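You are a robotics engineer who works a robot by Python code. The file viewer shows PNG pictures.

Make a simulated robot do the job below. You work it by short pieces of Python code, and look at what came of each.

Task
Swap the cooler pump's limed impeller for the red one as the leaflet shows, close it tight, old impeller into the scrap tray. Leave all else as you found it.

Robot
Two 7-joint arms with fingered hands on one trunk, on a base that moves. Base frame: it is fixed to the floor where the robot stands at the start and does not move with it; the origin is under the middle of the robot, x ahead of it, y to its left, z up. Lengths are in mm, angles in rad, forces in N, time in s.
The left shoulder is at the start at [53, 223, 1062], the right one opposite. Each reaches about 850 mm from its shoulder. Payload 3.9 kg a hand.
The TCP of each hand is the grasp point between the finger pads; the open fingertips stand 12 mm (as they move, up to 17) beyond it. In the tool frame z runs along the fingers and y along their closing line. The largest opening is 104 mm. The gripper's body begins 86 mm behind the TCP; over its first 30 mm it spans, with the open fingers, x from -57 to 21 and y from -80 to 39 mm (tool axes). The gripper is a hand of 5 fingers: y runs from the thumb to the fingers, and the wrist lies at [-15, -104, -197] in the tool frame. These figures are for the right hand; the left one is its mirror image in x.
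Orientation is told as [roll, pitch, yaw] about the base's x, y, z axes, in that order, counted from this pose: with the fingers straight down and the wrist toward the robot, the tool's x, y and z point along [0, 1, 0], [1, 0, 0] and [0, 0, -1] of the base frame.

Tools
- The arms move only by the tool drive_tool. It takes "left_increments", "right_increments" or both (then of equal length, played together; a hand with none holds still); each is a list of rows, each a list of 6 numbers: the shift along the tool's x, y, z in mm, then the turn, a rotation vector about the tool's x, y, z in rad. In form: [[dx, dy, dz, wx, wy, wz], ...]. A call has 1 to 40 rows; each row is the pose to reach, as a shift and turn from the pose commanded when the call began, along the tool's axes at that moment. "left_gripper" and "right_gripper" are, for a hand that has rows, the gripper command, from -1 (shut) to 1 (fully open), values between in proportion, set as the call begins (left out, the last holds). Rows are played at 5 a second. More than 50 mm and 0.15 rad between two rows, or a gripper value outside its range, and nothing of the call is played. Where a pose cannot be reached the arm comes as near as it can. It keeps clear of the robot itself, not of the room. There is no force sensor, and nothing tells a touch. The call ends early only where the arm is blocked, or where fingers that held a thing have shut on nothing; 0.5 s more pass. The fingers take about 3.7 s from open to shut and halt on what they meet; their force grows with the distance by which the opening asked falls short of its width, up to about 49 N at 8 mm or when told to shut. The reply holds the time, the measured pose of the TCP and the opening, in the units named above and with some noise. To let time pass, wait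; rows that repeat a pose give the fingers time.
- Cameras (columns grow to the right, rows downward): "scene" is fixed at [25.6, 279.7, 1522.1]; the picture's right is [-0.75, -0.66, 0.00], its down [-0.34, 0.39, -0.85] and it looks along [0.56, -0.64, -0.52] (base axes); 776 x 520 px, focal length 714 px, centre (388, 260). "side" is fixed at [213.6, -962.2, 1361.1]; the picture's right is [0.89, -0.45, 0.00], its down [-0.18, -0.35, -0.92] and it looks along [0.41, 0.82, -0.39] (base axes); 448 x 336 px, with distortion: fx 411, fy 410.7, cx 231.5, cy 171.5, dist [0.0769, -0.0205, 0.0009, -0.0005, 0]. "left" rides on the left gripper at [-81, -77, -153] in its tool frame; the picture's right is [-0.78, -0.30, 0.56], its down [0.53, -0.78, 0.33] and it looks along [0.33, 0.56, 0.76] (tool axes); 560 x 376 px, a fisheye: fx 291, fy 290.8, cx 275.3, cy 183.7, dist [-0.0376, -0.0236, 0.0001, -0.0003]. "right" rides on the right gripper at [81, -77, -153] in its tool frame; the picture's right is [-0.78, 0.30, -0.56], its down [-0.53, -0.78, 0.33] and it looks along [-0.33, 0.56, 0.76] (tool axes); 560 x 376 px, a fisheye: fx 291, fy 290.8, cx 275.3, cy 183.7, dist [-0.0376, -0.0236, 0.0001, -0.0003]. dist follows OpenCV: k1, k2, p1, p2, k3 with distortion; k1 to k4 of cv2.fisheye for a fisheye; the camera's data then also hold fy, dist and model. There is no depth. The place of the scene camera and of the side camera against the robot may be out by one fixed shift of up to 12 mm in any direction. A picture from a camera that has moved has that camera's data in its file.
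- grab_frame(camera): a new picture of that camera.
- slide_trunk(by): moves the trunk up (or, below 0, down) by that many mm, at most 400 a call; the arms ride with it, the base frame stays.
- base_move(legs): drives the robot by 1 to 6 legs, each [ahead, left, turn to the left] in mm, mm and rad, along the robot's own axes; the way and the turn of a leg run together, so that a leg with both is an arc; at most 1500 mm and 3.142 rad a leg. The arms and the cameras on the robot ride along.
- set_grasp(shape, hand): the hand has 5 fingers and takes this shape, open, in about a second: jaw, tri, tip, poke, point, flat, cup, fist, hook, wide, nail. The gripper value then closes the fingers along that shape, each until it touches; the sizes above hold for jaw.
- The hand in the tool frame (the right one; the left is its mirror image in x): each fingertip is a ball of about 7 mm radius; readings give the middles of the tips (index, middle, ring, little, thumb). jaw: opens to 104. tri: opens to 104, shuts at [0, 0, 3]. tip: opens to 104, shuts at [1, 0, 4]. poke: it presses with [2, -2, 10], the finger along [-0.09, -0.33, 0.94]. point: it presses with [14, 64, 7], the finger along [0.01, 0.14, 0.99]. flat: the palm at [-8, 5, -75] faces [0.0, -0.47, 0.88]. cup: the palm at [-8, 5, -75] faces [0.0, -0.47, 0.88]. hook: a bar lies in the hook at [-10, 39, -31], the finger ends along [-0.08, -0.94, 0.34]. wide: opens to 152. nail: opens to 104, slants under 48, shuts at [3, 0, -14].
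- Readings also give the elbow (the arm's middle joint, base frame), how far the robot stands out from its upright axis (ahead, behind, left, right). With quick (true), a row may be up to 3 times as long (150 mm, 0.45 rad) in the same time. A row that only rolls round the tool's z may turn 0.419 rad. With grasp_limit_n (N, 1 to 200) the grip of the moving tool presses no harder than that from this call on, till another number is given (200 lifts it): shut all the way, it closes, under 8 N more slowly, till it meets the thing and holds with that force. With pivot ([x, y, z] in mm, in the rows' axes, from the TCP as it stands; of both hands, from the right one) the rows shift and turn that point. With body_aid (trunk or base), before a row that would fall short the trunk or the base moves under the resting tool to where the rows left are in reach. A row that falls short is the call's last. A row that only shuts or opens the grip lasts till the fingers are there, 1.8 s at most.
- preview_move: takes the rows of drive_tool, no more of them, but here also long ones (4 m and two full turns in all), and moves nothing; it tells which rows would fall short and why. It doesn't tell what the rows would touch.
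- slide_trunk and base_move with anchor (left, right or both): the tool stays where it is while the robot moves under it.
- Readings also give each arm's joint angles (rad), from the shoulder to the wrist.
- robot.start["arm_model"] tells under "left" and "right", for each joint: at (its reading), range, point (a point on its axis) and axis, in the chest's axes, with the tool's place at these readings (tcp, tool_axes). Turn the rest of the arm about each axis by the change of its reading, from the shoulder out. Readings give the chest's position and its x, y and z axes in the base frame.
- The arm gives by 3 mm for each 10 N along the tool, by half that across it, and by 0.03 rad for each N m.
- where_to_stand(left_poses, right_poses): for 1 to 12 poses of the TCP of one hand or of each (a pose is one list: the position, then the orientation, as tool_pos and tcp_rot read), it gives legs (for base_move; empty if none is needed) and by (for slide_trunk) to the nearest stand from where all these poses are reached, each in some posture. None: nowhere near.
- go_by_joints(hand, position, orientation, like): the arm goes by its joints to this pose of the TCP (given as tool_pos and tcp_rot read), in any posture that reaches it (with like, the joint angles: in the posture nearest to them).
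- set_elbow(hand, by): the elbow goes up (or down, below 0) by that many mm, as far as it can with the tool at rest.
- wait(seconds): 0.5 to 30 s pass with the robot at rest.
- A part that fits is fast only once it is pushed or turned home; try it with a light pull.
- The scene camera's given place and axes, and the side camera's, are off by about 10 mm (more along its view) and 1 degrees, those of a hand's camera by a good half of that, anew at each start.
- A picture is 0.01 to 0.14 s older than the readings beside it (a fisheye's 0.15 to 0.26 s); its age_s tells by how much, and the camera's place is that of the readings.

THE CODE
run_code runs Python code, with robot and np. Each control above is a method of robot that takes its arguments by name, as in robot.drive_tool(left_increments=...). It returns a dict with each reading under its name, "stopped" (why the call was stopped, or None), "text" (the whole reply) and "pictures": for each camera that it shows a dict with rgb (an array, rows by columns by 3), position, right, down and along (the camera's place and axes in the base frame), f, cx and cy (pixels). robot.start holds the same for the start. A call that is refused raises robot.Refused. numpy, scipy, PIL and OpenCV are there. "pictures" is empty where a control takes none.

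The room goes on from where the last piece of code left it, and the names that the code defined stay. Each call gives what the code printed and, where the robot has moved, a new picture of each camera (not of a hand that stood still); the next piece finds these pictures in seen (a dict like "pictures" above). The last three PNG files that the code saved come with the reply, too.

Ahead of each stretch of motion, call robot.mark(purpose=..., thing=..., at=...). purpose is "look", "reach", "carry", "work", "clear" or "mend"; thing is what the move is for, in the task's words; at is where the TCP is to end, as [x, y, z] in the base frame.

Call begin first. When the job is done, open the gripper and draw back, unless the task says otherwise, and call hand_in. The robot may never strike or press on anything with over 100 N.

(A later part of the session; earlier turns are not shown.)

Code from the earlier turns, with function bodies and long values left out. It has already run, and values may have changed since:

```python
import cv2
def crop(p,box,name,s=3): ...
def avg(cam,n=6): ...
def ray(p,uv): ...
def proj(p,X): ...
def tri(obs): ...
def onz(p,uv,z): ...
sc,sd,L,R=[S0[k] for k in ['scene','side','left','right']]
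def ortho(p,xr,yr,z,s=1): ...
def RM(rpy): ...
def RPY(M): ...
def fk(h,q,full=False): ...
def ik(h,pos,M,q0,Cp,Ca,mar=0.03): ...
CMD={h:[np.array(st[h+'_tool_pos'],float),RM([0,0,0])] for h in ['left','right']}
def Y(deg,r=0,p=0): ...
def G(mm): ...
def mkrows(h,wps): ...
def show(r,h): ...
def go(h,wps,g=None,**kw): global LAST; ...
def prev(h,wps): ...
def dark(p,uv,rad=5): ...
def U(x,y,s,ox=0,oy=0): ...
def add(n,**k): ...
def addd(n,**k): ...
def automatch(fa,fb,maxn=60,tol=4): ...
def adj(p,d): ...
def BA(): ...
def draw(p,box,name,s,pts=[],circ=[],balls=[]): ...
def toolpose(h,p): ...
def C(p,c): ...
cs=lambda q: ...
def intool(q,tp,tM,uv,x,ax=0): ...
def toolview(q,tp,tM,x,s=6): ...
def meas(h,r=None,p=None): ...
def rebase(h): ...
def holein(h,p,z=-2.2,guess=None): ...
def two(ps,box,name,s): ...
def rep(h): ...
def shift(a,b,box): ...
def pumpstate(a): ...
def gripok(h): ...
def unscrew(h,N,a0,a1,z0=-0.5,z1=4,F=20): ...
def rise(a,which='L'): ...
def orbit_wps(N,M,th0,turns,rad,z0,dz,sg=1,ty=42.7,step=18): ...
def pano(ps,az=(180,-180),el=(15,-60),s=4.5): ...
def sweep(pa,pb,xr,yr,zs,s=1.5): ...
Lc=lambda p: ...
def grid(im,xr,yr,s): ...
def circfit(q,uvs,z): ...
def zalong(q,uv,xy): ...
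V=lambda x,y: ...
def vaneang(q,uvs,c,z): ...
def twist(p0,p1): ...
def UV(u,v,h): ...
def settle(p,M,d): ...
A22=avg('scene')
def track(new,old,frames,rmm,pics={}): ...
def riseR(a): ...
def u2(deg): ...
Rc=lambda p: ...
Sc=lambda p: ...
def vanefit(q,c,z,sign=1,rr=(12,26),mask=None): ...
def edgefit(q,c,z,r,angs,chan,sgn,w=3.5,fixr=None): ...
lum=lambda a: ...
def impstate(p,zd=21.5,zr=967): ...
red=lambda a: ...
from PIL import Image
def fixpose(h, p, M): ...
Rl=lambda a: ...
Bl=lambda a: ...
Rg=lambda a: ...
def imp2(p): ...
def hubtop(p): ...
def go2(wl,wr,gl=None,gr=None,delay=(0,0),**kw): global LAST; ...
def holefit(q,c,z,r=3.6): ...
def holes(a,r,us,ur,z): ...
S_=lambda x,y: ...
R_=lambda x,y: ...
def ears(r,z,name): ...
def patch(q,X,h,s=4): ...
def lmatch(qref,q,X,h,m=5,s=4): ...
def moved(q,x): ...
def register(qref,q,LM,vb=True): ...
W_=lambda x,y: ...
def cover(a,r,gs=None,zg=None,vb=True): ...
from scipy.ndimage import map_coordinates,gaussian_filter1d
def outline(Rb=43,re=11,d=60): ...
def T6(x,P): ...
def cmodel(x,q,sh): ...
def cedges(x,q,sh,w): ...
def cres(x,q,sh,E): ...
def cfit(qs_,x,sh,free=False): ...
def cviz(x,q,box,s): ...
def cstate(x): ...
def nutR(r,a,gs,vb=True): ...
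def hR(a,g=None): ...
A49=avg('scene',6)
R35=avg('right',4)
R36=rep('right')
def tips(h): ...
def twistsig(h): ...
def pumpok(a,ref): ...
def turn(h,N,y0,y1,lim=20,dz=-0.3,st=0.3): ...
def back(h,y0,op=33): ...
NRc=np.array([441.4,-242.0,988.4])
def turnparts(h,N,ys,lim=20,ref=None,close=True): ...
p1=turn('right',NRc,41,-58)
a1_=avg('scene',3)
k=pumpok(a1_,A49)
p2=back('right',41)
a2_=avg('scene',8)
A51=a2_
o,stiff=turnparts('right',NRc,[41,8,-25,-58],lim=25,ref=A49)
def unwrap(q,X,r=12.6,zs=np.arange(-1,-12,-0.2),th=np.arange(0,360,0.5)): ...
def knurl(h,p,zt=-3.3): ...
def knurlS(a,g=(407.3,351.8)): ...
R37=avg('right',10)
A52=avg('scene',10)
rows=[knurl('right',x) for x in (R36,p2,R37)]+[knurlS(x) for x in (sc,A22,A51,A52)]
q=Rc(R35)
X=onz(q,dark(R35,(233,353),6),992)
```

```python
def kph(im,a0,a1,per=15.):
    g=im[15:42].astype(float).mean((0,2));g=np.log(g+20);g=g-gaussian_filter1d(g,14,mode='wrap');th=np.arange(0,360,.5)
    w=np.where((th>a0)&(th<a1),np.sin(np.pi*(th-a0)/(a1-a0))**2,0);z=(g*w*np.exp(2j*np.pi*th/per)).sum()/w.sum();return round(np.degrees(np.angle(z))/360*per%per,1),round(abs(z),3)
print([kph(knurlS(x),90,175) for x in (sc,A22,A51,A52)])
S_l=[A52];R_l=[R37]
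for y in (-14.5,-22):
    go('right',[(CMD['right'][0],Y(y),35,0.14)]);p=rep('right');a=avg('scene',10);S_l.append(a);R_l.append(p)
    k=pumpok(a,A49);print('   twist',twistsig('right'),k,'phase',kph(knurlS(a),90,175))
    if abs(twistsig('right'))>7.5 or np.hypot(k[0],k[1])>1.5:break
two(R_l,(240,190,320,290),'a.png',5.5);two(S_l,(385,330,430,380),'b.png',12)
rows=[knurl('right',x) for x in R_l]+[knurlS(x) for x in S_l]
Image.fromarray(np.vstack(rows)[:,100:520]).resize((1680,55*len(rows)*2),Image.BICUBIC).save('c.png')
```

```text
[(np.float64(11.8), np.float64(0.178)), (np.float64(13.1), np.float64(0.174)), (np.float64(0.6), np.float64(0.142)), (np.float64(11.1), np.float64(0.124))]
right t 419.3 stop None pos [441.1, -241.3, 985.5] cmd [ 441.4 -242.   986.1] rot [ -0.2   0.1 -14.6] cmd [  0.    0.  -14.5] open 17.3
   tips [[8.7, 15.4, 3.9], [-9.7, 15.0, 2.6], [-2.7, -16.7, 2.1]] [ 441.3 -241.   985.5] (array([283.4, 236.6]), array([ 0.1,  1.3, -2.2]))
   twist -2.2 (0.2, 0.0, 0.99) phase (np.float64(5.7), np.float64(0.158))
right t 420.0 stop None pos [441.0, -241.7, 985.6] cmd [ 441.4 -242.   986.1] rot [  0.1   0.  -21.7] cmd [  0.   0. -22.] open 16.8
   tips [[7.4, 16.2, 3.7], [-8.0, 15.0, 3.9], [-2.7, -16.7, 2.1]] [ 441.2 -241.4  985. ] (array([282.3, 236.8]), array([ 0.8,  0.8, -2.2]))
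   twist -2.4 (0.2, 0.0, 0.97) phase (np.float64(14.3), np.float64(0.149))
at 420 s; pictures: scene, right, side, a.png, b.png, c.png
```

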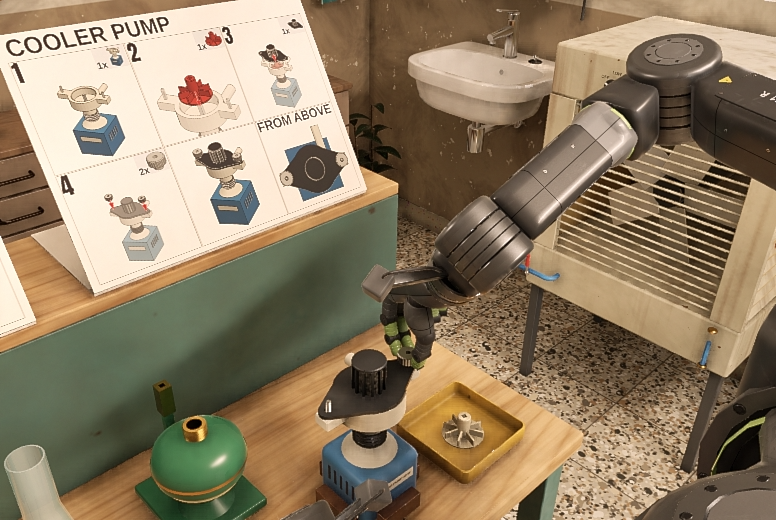

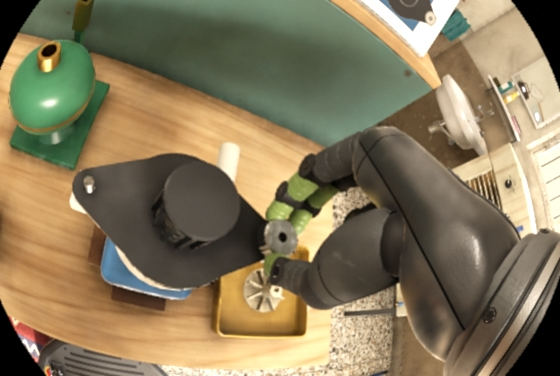

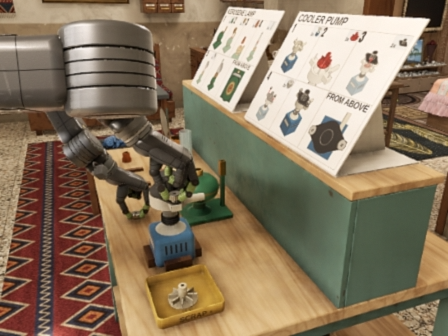

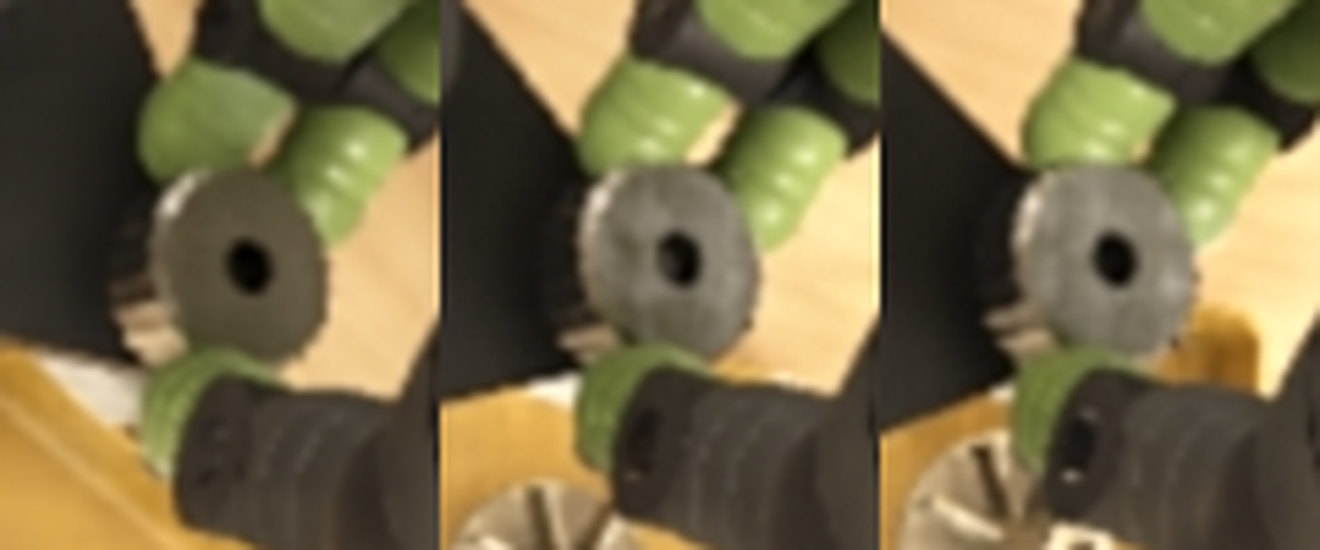

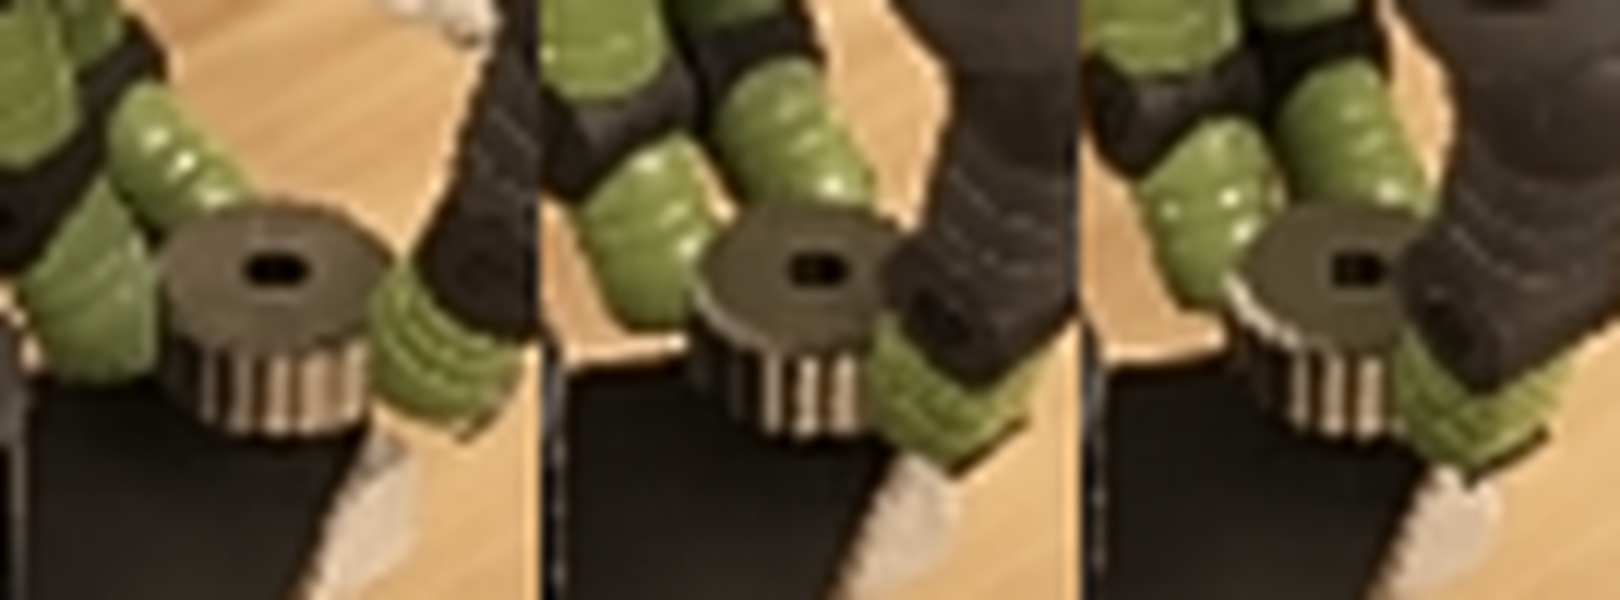

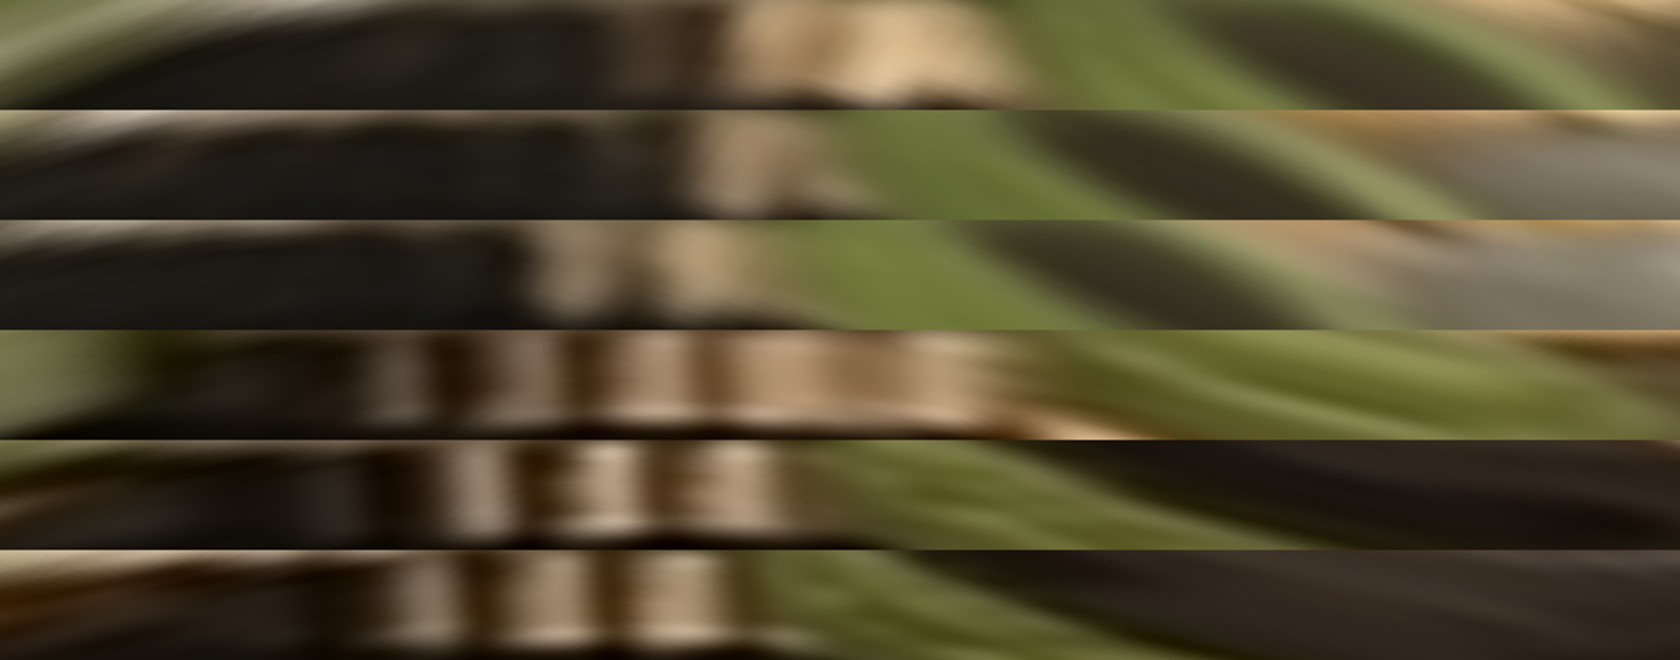

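```python
S_l=[];R_l=[]
o,stiff=turnparts('right',NRc,[-22,-58],lim=25,ref=A49,close=False);R_l+=o
p2=back('right',41);a=avg('scene',10);S_l.append(a);R_l.append(p2);print('   pump',pumpok(a,A49),riseR(a),np.round(dark(a,(407,351.5),4),2),'phase',kph(knurlS(a),90,175,16.36))
two(R_l,(240,190,320,290),'a.png',5.5);two([A22,A51]+S_l,(385,330,430,380),'b.png',12)
```

```text
right t 421.2 stop None pos [442.1, -240.5, 986.4] cmd [ 441.4 -242.   986.1] rot [  0.2   0.1 -58.2] cmd [  0.   0. -58.] open 17.1
   tips [[9.8, 15.0, 3.7], [-7.7, 15.8, 4.1], [1.4, -16.4, 3.2]] [ 442.2 -240.5  985.7] (array([284.4, 236.8]), array([-0.7,  1.6, -2.2]))
   twist 0.3 pump (0.2, 0.0, 0.98)
right t 424.1 stop None pos [442.1, -241.4, 986.4] cmd [ 441.4 -242.   986.1] rot [-0.3  0.  41.1] cmd [ 0.  0. 41.] open 33.2
   tips [[8.5, 24.0, 3.9], [-9.4, 21.9, 4.4], [0.2, -24.8, 2.6]] [ 441.7 -241.4  986.4] (array([286.3, 235.7]), array([-1.7,  2.9, -2.2]))
   pump (0.2, 0.0, 0.99) (-0.6, (-0.2, -0.6, 0.93), (1.0, -0.2, 0.93)) [407.6  351.99] phase (np.float64(15.4), np.float64(0.149))
at 424 s; pictures: scene, right, side, a.png, b.png
```

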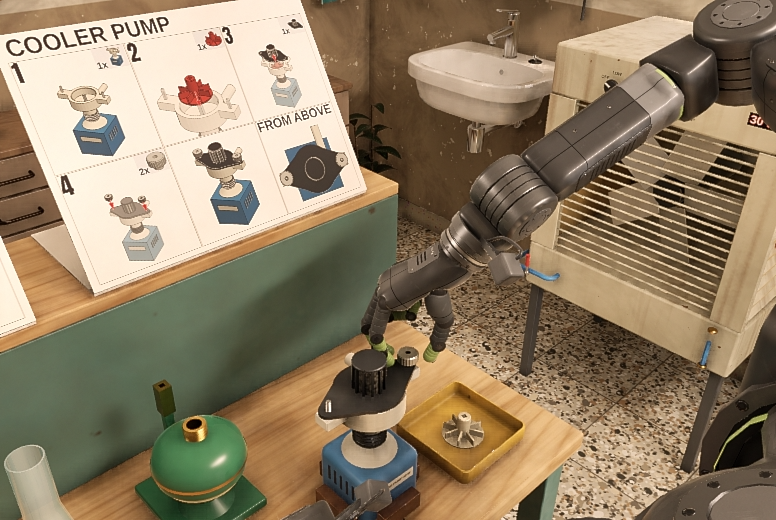

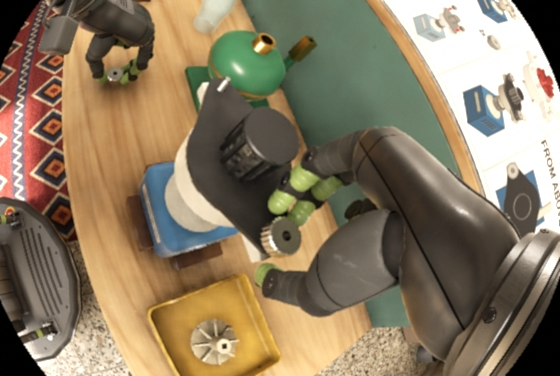

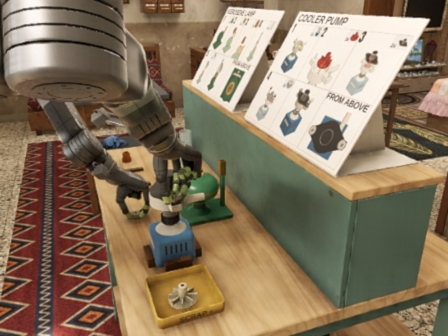

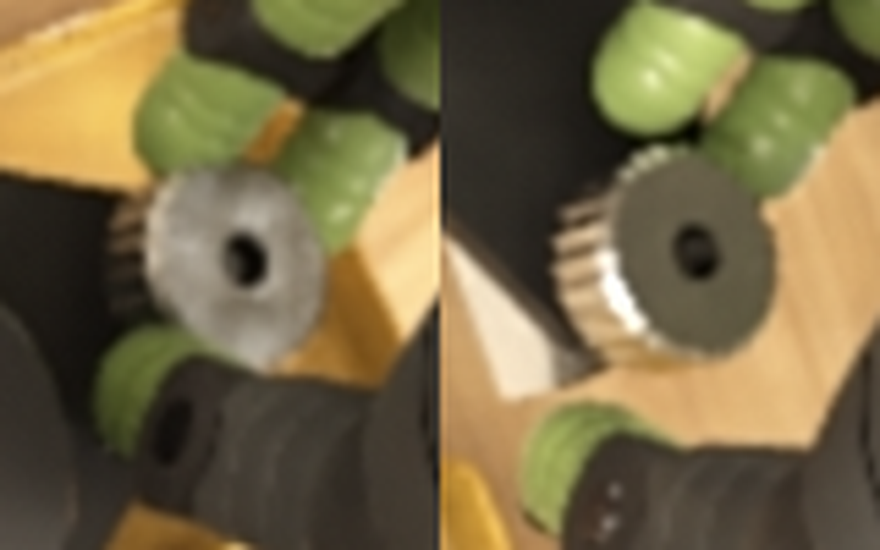

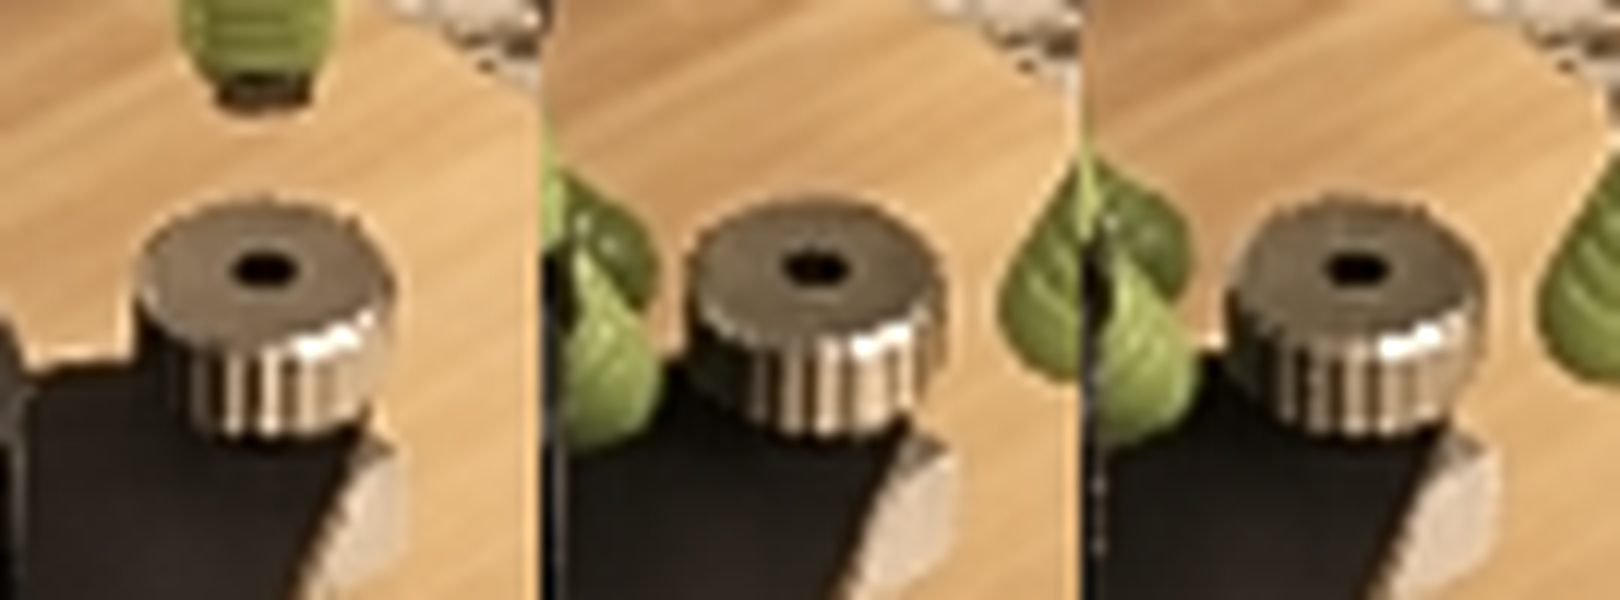

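```python
PER=360/22
def ph(a): return kph(knurlS(a),95,170,PER)
A53=S_l[0];print('orig',ph(sc),ph(A22),'start',ph(A53))
S_l=[A53];R_l=[];last=ph(A53)[0];yl=41;still=0
for j,y in enumerate((16.5,8.3,-16.2,-24.4)):
    w=([(NRc,Y(41))]*4 if j==0 else [])+[(NRc+[0,0,-0.2],Y(y),35,0.15)]
    go('right',w,g=G(14),grasp_limit_n=28);p=rep('right');a=avg('scene',10);S_l.append(a);R_l.append(p)
    k=pumpok(a,A49);f=ph(a);print('   twist',twistsig('right'),k,'phase',f,'turned mod tooth',round((last-f[0])%PER,1),'hand',round((yl-y)%PER,1));last=f[0];yl=y
    if abs(twistsig('right'))>7.5 or np.hypot(k[0],k[1])>1.5:break
two(R_l,(240,190,320,290),'a.png',5.5);two(S_l,(385,330,430,380),'b.png',8)
rows=[knurlS(x) for x in S_l]
Image.fromarray(np.vstack(rows)[:,100:520]).resize((1680,55*len(rows)*2),Image.BICUBIC).save('c.png')
```

```text
orig (np.float64(1.1), np.float64(0.223)) (np.float64(2.7), np.float64(0.208)) start (np.float64(15.3), np.float64(0.153))
right t 426.7 stop None pos [442.6, -240.2, 986.7] cmd [ 441.4 -242.   986. ] rot [ 0.  -0.3 16.6] cmd [ 0.   0.  16.5] open 16.2
   tips [[8.6, 14.4, 3.4], [-9.3, 14.8, 3.6], [-4.9, -15.9, 1.7]] [ 442.6 -240.3  986. ] (array([284.2, 238.5]), array([-0.9,  0.5, -2.2]))
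   twist -4.5 (0.2, 0.0, 0.99) phase (np.float64(13.9), np.float64(0.157)) turned mod tooth 1.4 hand 8.1
right t 427.6 stop None pos [442.4, -242.3, 985.0] cmd [ 441.4 -242.   986. ] rot [-0.1 -0.1  8.4] cmd [0.  0.  8.3] open 16.2
   tips [[8.8, 15.2, 4.0], [-10.0, 14.3, 4.3], [-4.4, -15.0, 1.4]] [ 442.3 -242.3  984.7] (array([282.8, 237.1]), array([ 0.4,  0.9, -2.2]))
   twist -3.8 (0.0, 0.0, 0.96) phase (np.float64(12.3), np.float64(0.18)) turned mod tooth 1.6 hand 8.2
right t 428.7 stop None pos [442.9, -240.5, 985.1] cmd [ 441.4 -242.   986. ] rot [  0.   -0.3 -16.1] cmd [  0.    0.  -16.2] open 16.1
   tips [[8.6, 12.4, 1.7], [-10.5, 14.5, 2.4], [10.9, -11.9, 0.8]] [ 442.6 -240.1  985.2] (array([287.1, 240.2]), array([-3.3,  0.4, -2.2]))
   twist 11.9 (0.2, -0.8, 0.97) phase (np.float64(8.4), np.float64(0.014)) turned mod tooth 3.9 hand 8.1
at 429 s; pictures: scene, right, side, a.png, b.png, c.png
```

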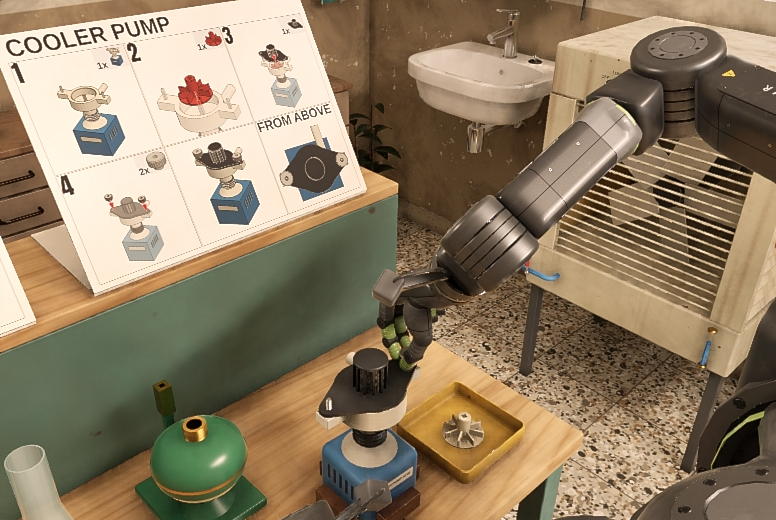

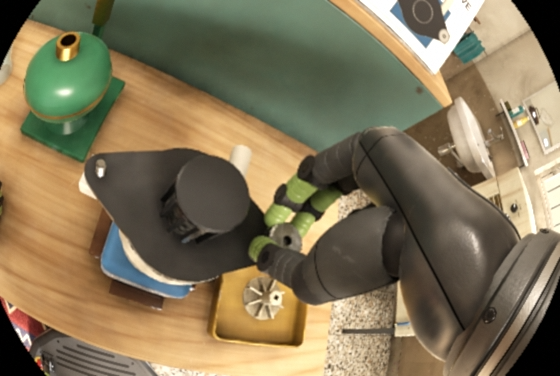

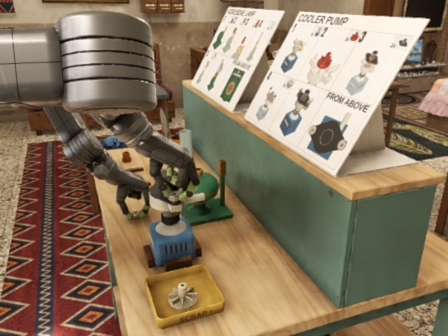

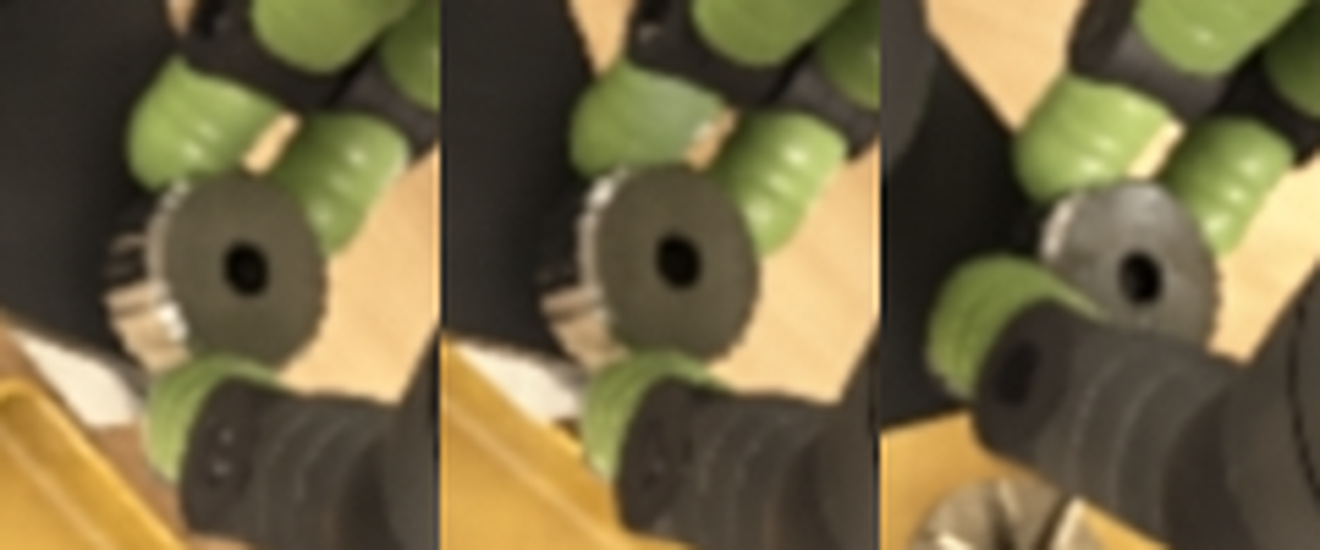

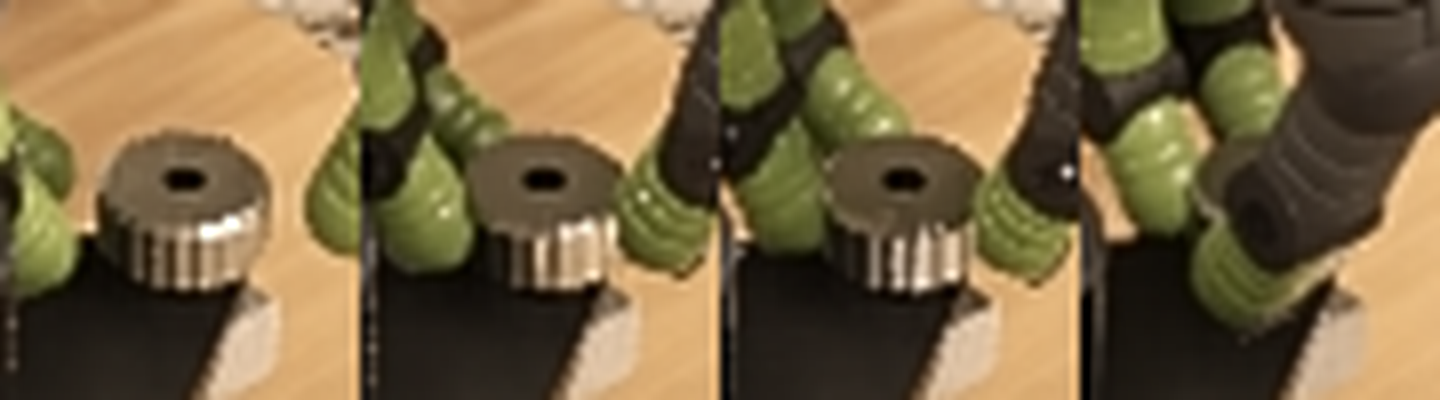

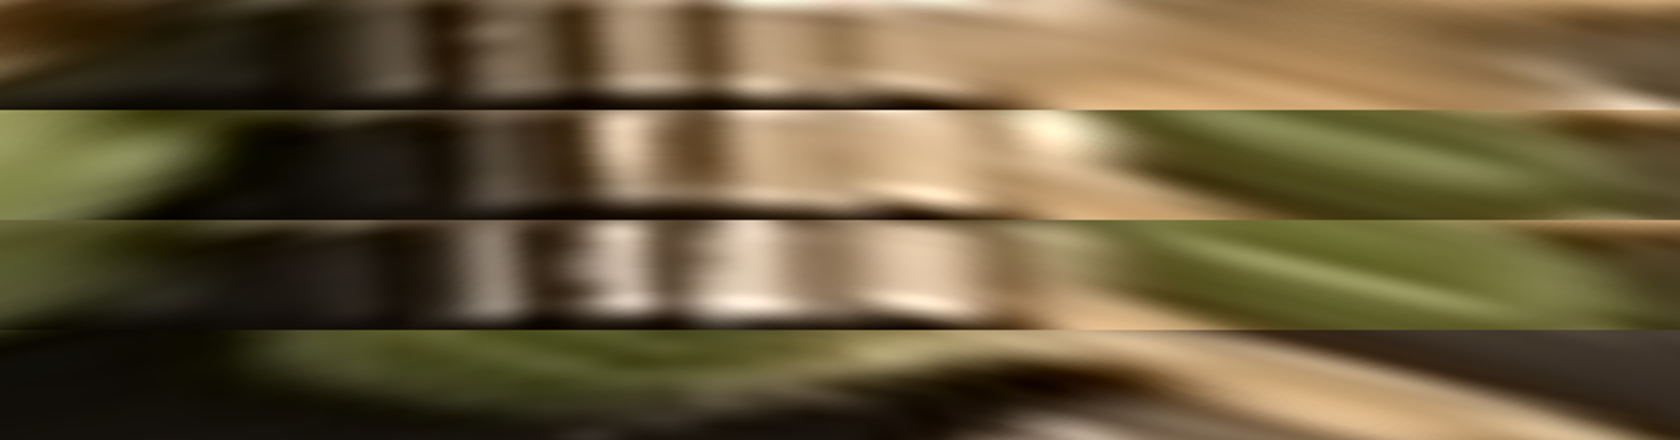

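```python
c,M=CMD['right']
go('right',[(c,M)]*4+[(c,Y(30),35,0.3),(c,Y(35))],g=G(33))
p0=rep('right');A54=avg('scene',10);print(pumpok(A54,A49),'phase',ph(A54),np.round(dark(A54,(407,351.5),4),2))
two([A53,S_l[2],A54,A22],(385,330,430,380),'b.png',10)
```

```text
right t 433.0 stop None pos [441.2, -239.0, 986.1] cmd [ 441.4 -242.   986. ] rot [-0.1 -0.1 35. ] cmd [ 0.  0. 35.] open 31.3
   tips [[7.1, 24.1, 4.1], [-9.1, 23.7, 4.6], [-0.6, -24.5, 2.5]] [ 441.9 -239.   985.9] (array([283.3, 237.6]), array([-0.1,  0.7, -2.2]))
(-0.4, 0.0, 0.99) phase (np.float64(13.1), np.float64(0.193)) [407.41 352.24]
at 433 s; pictures: scene, right, side, b.png
```

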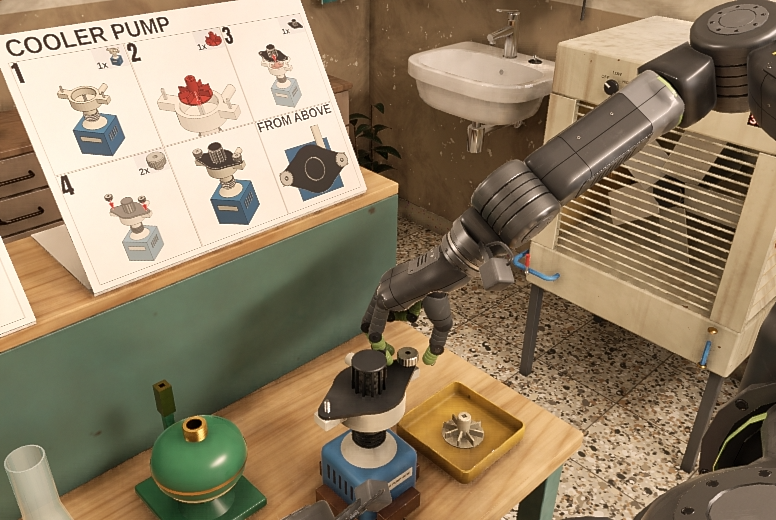

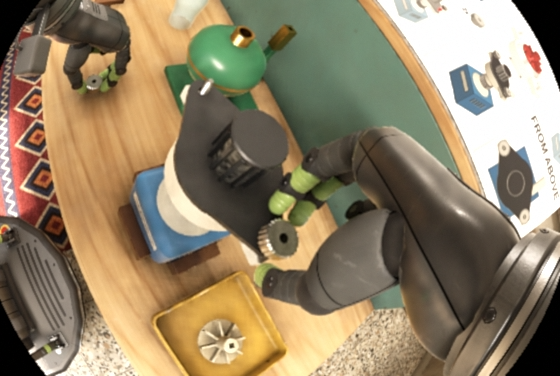

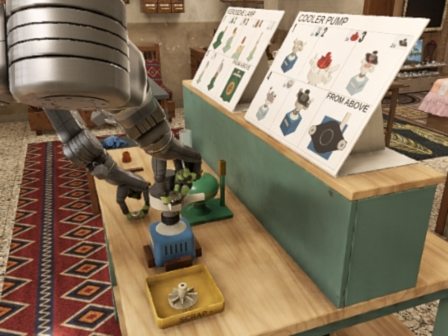

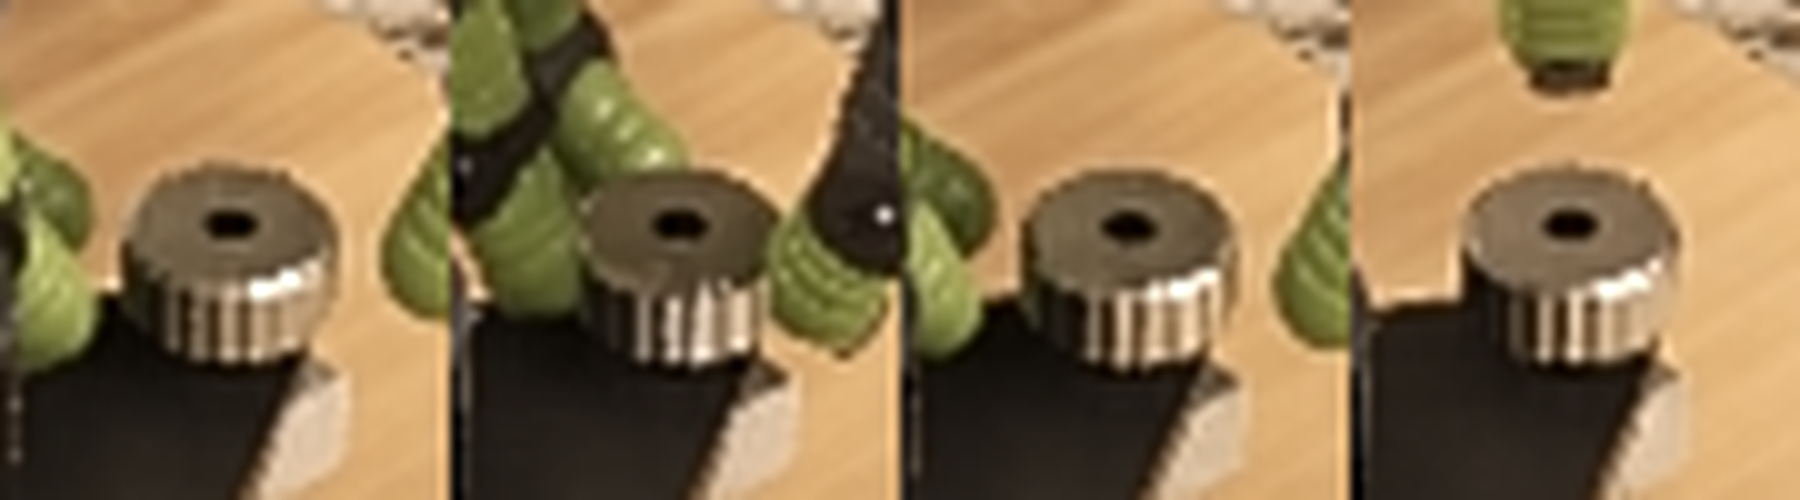

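```python
c,M=CMD['right'];S_l=[A54];R_l=[];last=ph(A54)[0];yl=35
for j,y in enumerate((23,14)):
    w=([(c,Y(35))]*4 if j==0 else [])+[(c,Y(y),35,0.12)]
    go('right',w,g=G(14),grasp_limit_n=32);p=rep('right');a=avg('scene',10);S_l.append(a);R_l.append(p)
    k=pumpok(a,A49);f=ph(a);print('   twist',twistsig('right'),k,'phase',f,'turned',round((last-f[0]+3)%PER-3,1),'hand',yl-y);last=f[0];yl=y
    if abs(twistsig('right'))>7.5 or np.hypot(k[0],k[1])>1.5:break
two(R_l,(240,190,320,290),'a.png',5.5)
rows=[knurlS(x) for x in S_l]
Image.fromarray(np.vstack(rows)[:,100:520]).resize((1680,55*len(rows)*2),Image.BICUBIC).save('c.png')
```

```text
right t 436.2 stop None pos [442.6, -240.5, 986.1] cmd [ 441.4 -242.   986. ] rot [-0.1 -0.1 22.8] cmd [ 0.  0. 23.] open 14.8
   tips [[9.3, 16.3, 5.0], [-8.6, 16.2, 3.8], [-0.7, -17.1, 3.7]] [ 442.  -240.6  986.2] (array([283.3, 237.6]), array([-0.1,  0.7, -2.2]))
   twist -1.1 (-0.4, 0.0, 0.96) phase (np.float64(13.4), np.float64(0.158)) turned -0.3 hand 12
right t 437.7 stop None pos [441.1, -239.4, 986.5] cmd [ 441.4 -242.   986. ] rot [ 0.   0.5 14. ] cmd [ 0.  0. 14.] open 17.1
   tips [[9.7, 14.6, 4.2], [-8.6, 16.2, 3.8], [3.8, -15.0, 2.9]] [ 440.9 -239.5  986.5] (array([284.5, 238.2]), array([-1. ,  0.8, -2.2]))
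   twist 3.2 (-0.4, 0.0, 0.99) phase (np.float64(12.8), np.float64(0.108)) turned 0.6 hand 9
at 438 s; pictures: scene, right, side, a.png, c.png
```

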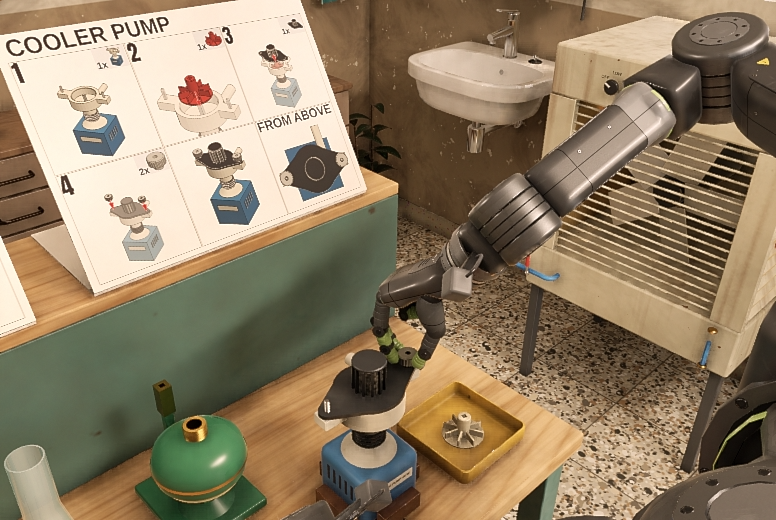

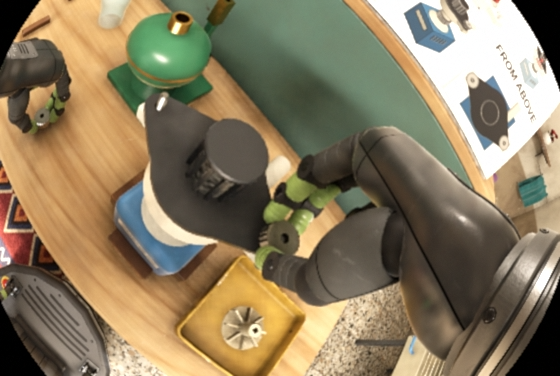

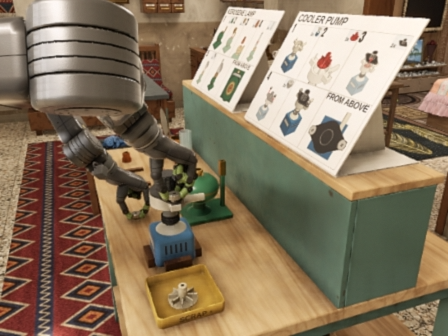

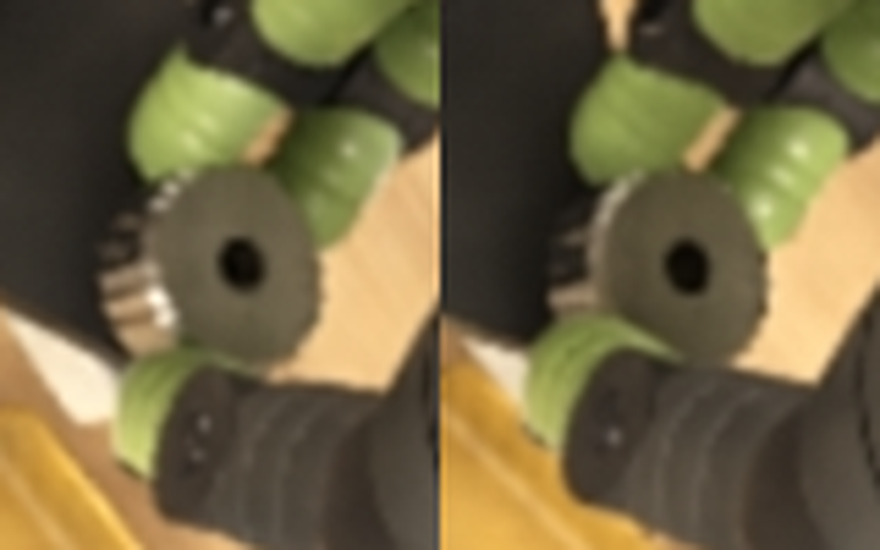

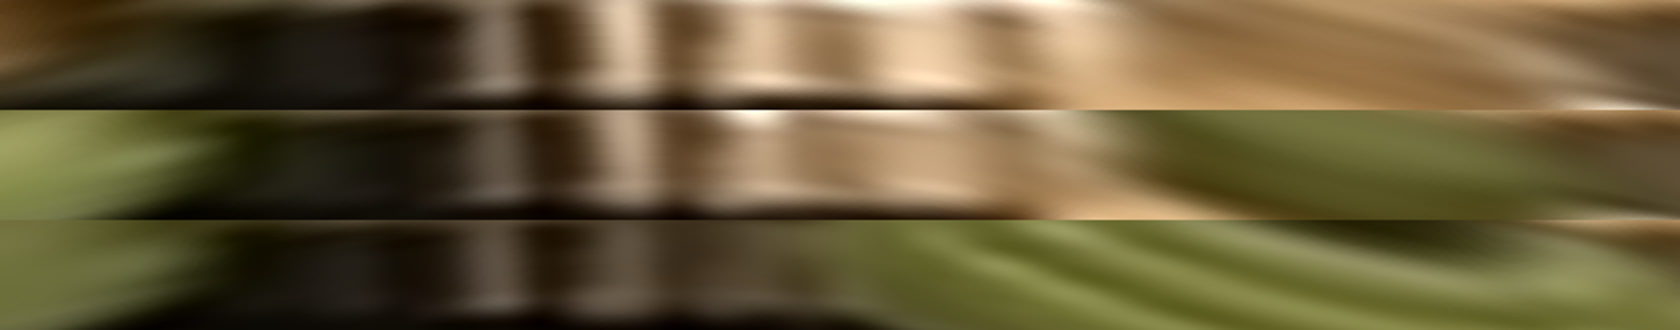

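```python
c,M=CMD['right']
robot.mark(purpose='clear',thing='right knurled nut',at=[480,-385,1085])
go('right',[(c,M)]*4+[(c+[0,-1,10],M),(c+[1,-6,32],Y(16))],g=G(38),grasp_limit_n=15)
L36=rep('left')
robot.mark(purpose='carry',thing='left knurled nut',at=[454,-122,1004])
cl,Ml=CMD['left'];T=np.array([455.5,-122.2,1003.3])
wl=[(cl+[0,0,10],Ml),(cl+[0,0,40],Ml),([422,22,920],Y(5),36),([432,-5,985],Y(20),36),([445,-65,1014],Y(35),36),([453,-108,1016],Y(43),45),([455.3,-121,1012],Y(47))]+settle(T,Y(47),[0,0,-1])
wr=[([452,-290,1055],Y(28),32),([474,-365,1082],Y(46),32),([480,-385,1085],Y(50))]
prev('left',wl)
go2(wl,wr)
L37=rep('left');A55=avg('scene',8);R38=avg('right',8)
crop(L37,(220,170,400,320),'a.png',6);crop(A55,(295,350,440,450),'b.png',8)
```

```text
right t 441.4 stop None pos [443.0, -250.5, 1019.3] cmd [ 442.4 -248.  1018. ] rot [ 0.1  0.3 15.7] cmd [ 0.  0. 16.] open 35.3
   tips [[-7.6, 15.0, 2.8], [9.0, 16.4, 3.1], [-0.7, -16.1, 2.0]] [417.6  25.2 814.4] (array([270.7, 244.6]), array([ 2.6,  2.4, -2.2]))
every row is in reach
left fingertips at the last pose, as now bent (base frame): [[469.0, -116.0, 1002.0], [458.0, -103.0, 1002.0], [432.0, -107.0, 1071.0], [422.0, -100.0, 1076.0], [443.0, -133.0, 1003.0]]
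left t 444.6 stop None pos [452.2, -122.8, 1003.8] cmd [ 455.5 -122.2 1003.3] rot [ 0.1  0.2 46.5] cmd [ 0.  0. 47.] open 20.1
right t 444.6 stop None pos [481.8, -386.2, 1084.8] cmd [ 480. -385. 1085.] rot [ 0.2 -0.2 49.6] cmd [ 0.  0. 50.] open 35.3
   tips [[-7.6, 15.0, 2.8], [9.0, 16.4, 3.1], [-0.7, -16.1, 2.0]] [ 453.1 -123.3 1003.3] (array([270.6, 244.7]), array([ 2.7,  2.4, -2.2]))
at 445 s; pictures: scene, right, left, side, a.png, b.png
```

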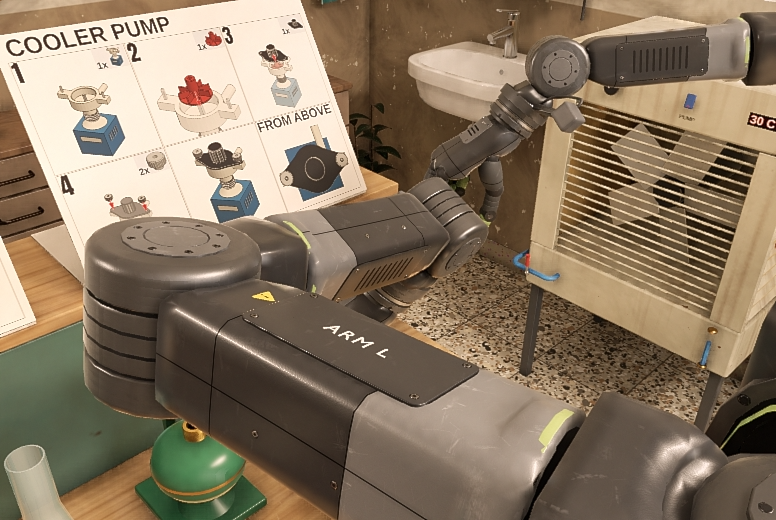

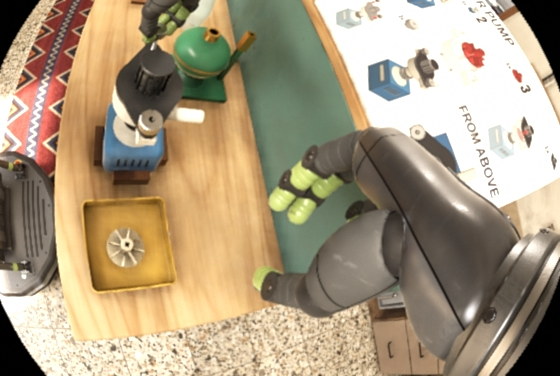

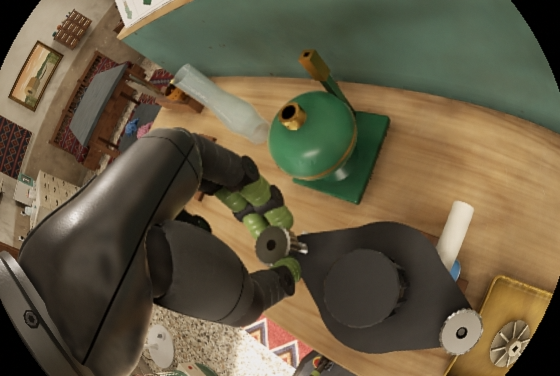

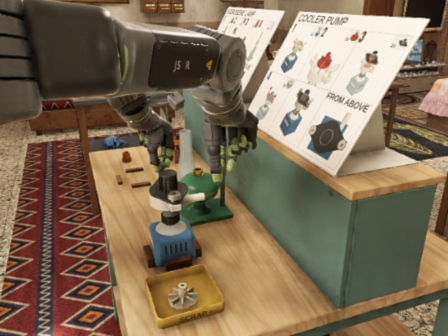

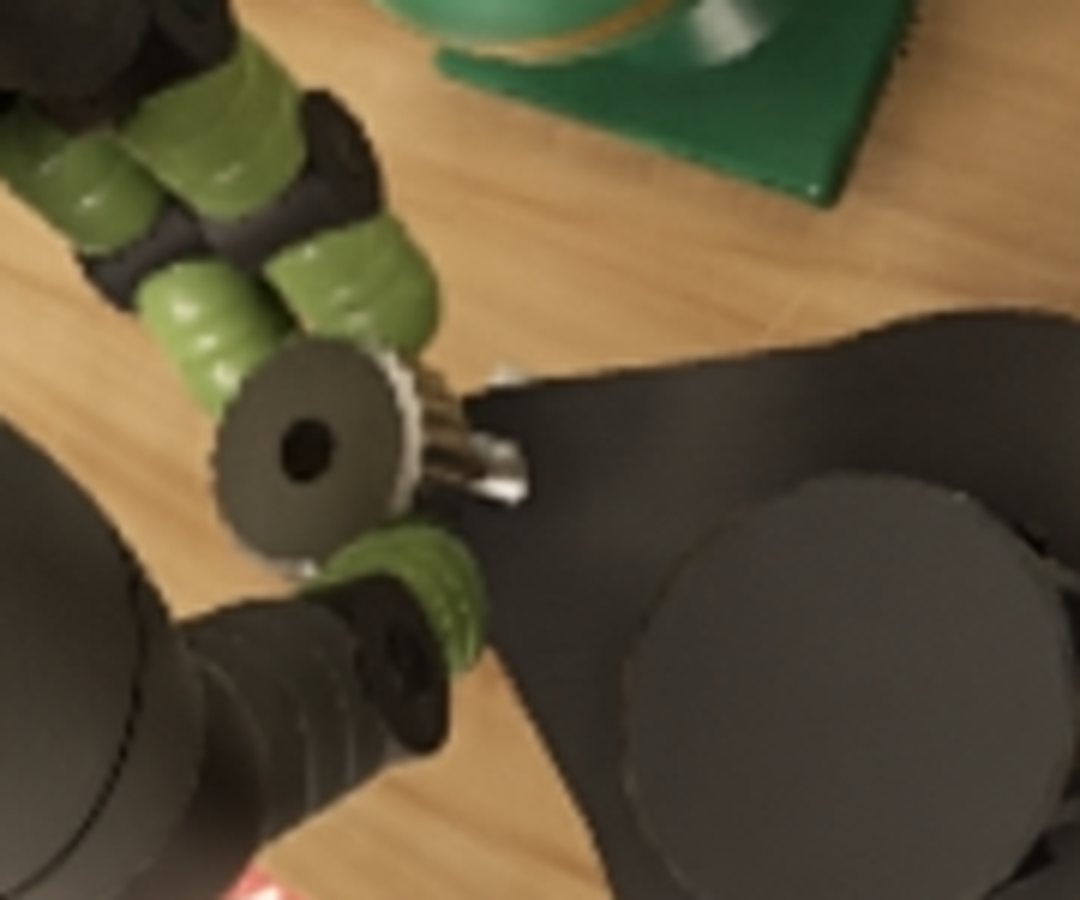

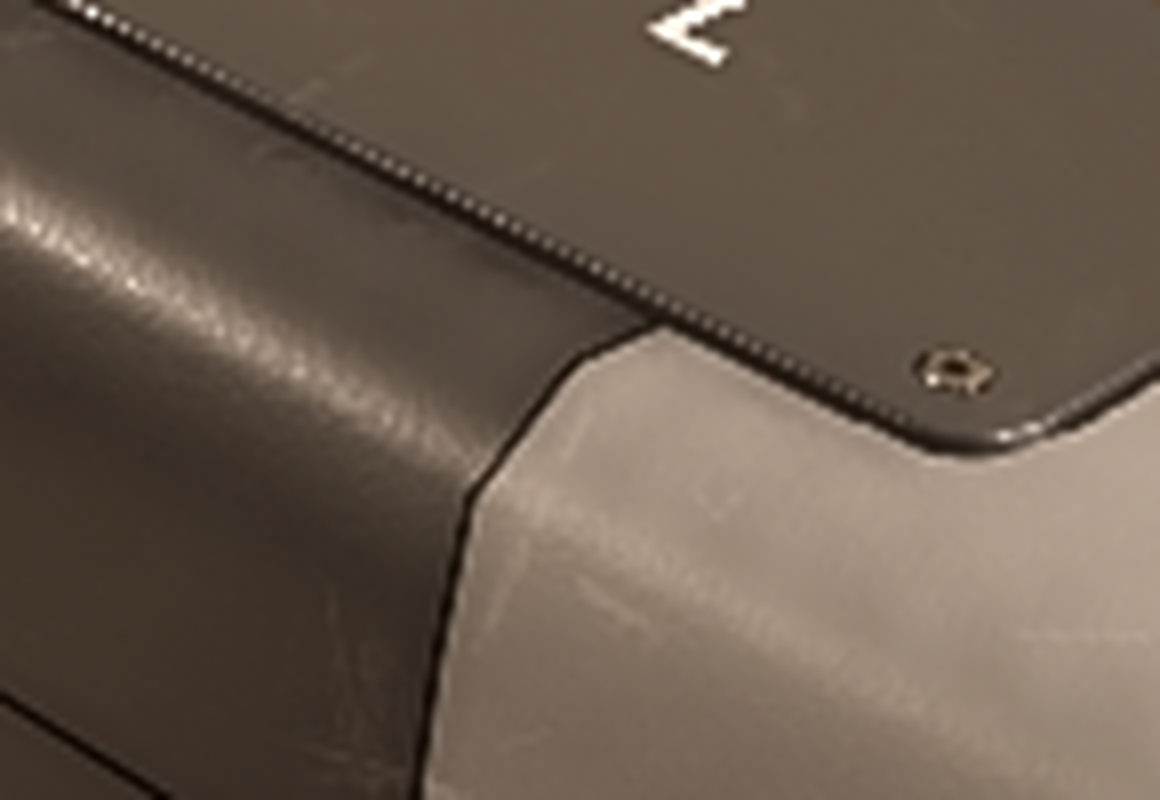

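```python
L37=avg('left',10);q=Lc(L37);tp,tM=toolpose('left',L37);print(tp,q['position'])
uR=dark(L37,(462,332),6);XR=onz(q,uR,989.3);print('R nut',XR, 'stud L predicted',XR[:2]+120*np.array([np.sin(np.radians(4.7)),np.cos(np.radians(4.7))]))
uv=holein('left',L37)[0]
for zt in (2,3,4): print(zt,onz(q,uv,tp[2]+zt).round(1))
X=onz(q,uv,tp[2]+3)
ims=[ortho(q,(435,475),(-141,-101),z,14) for z in (972,tp[2]+3-11.5,tp[2]+3)]+[ortho(q,(XR[0]-20,XR[0]+20),(XR[1]-20,XR[1]+20),989.3,14)]
for im in ims: im[280,::6]=(0,255,255);im[::6,280]=(0,255,255)
Image.fromarray(np.vstack([np.hstack(ims[:2]),np.hstack(ims[2:])])).save('a.png')
crop(R38,(120,5,190,75),'b.png',12);crop(avg('side',10),(145,145,190,200),'c.png',16)
```

```text
[ 454.04068304 -123.72798923 1002.73916883] [ 465.64283386 -222.44170304 1145.16063742]
R nut [ 442.4 -241.8  989.3] stud L predicted [ 452.23262104 -122.20351358]
2 [ 453.7 -120.  1004.7]
3 [ 453.8 -120.7 1005.7]
4 [ 453.8 -121.5 1006.7]
at 445 s; pictures: a.png, b.png, c.png
```

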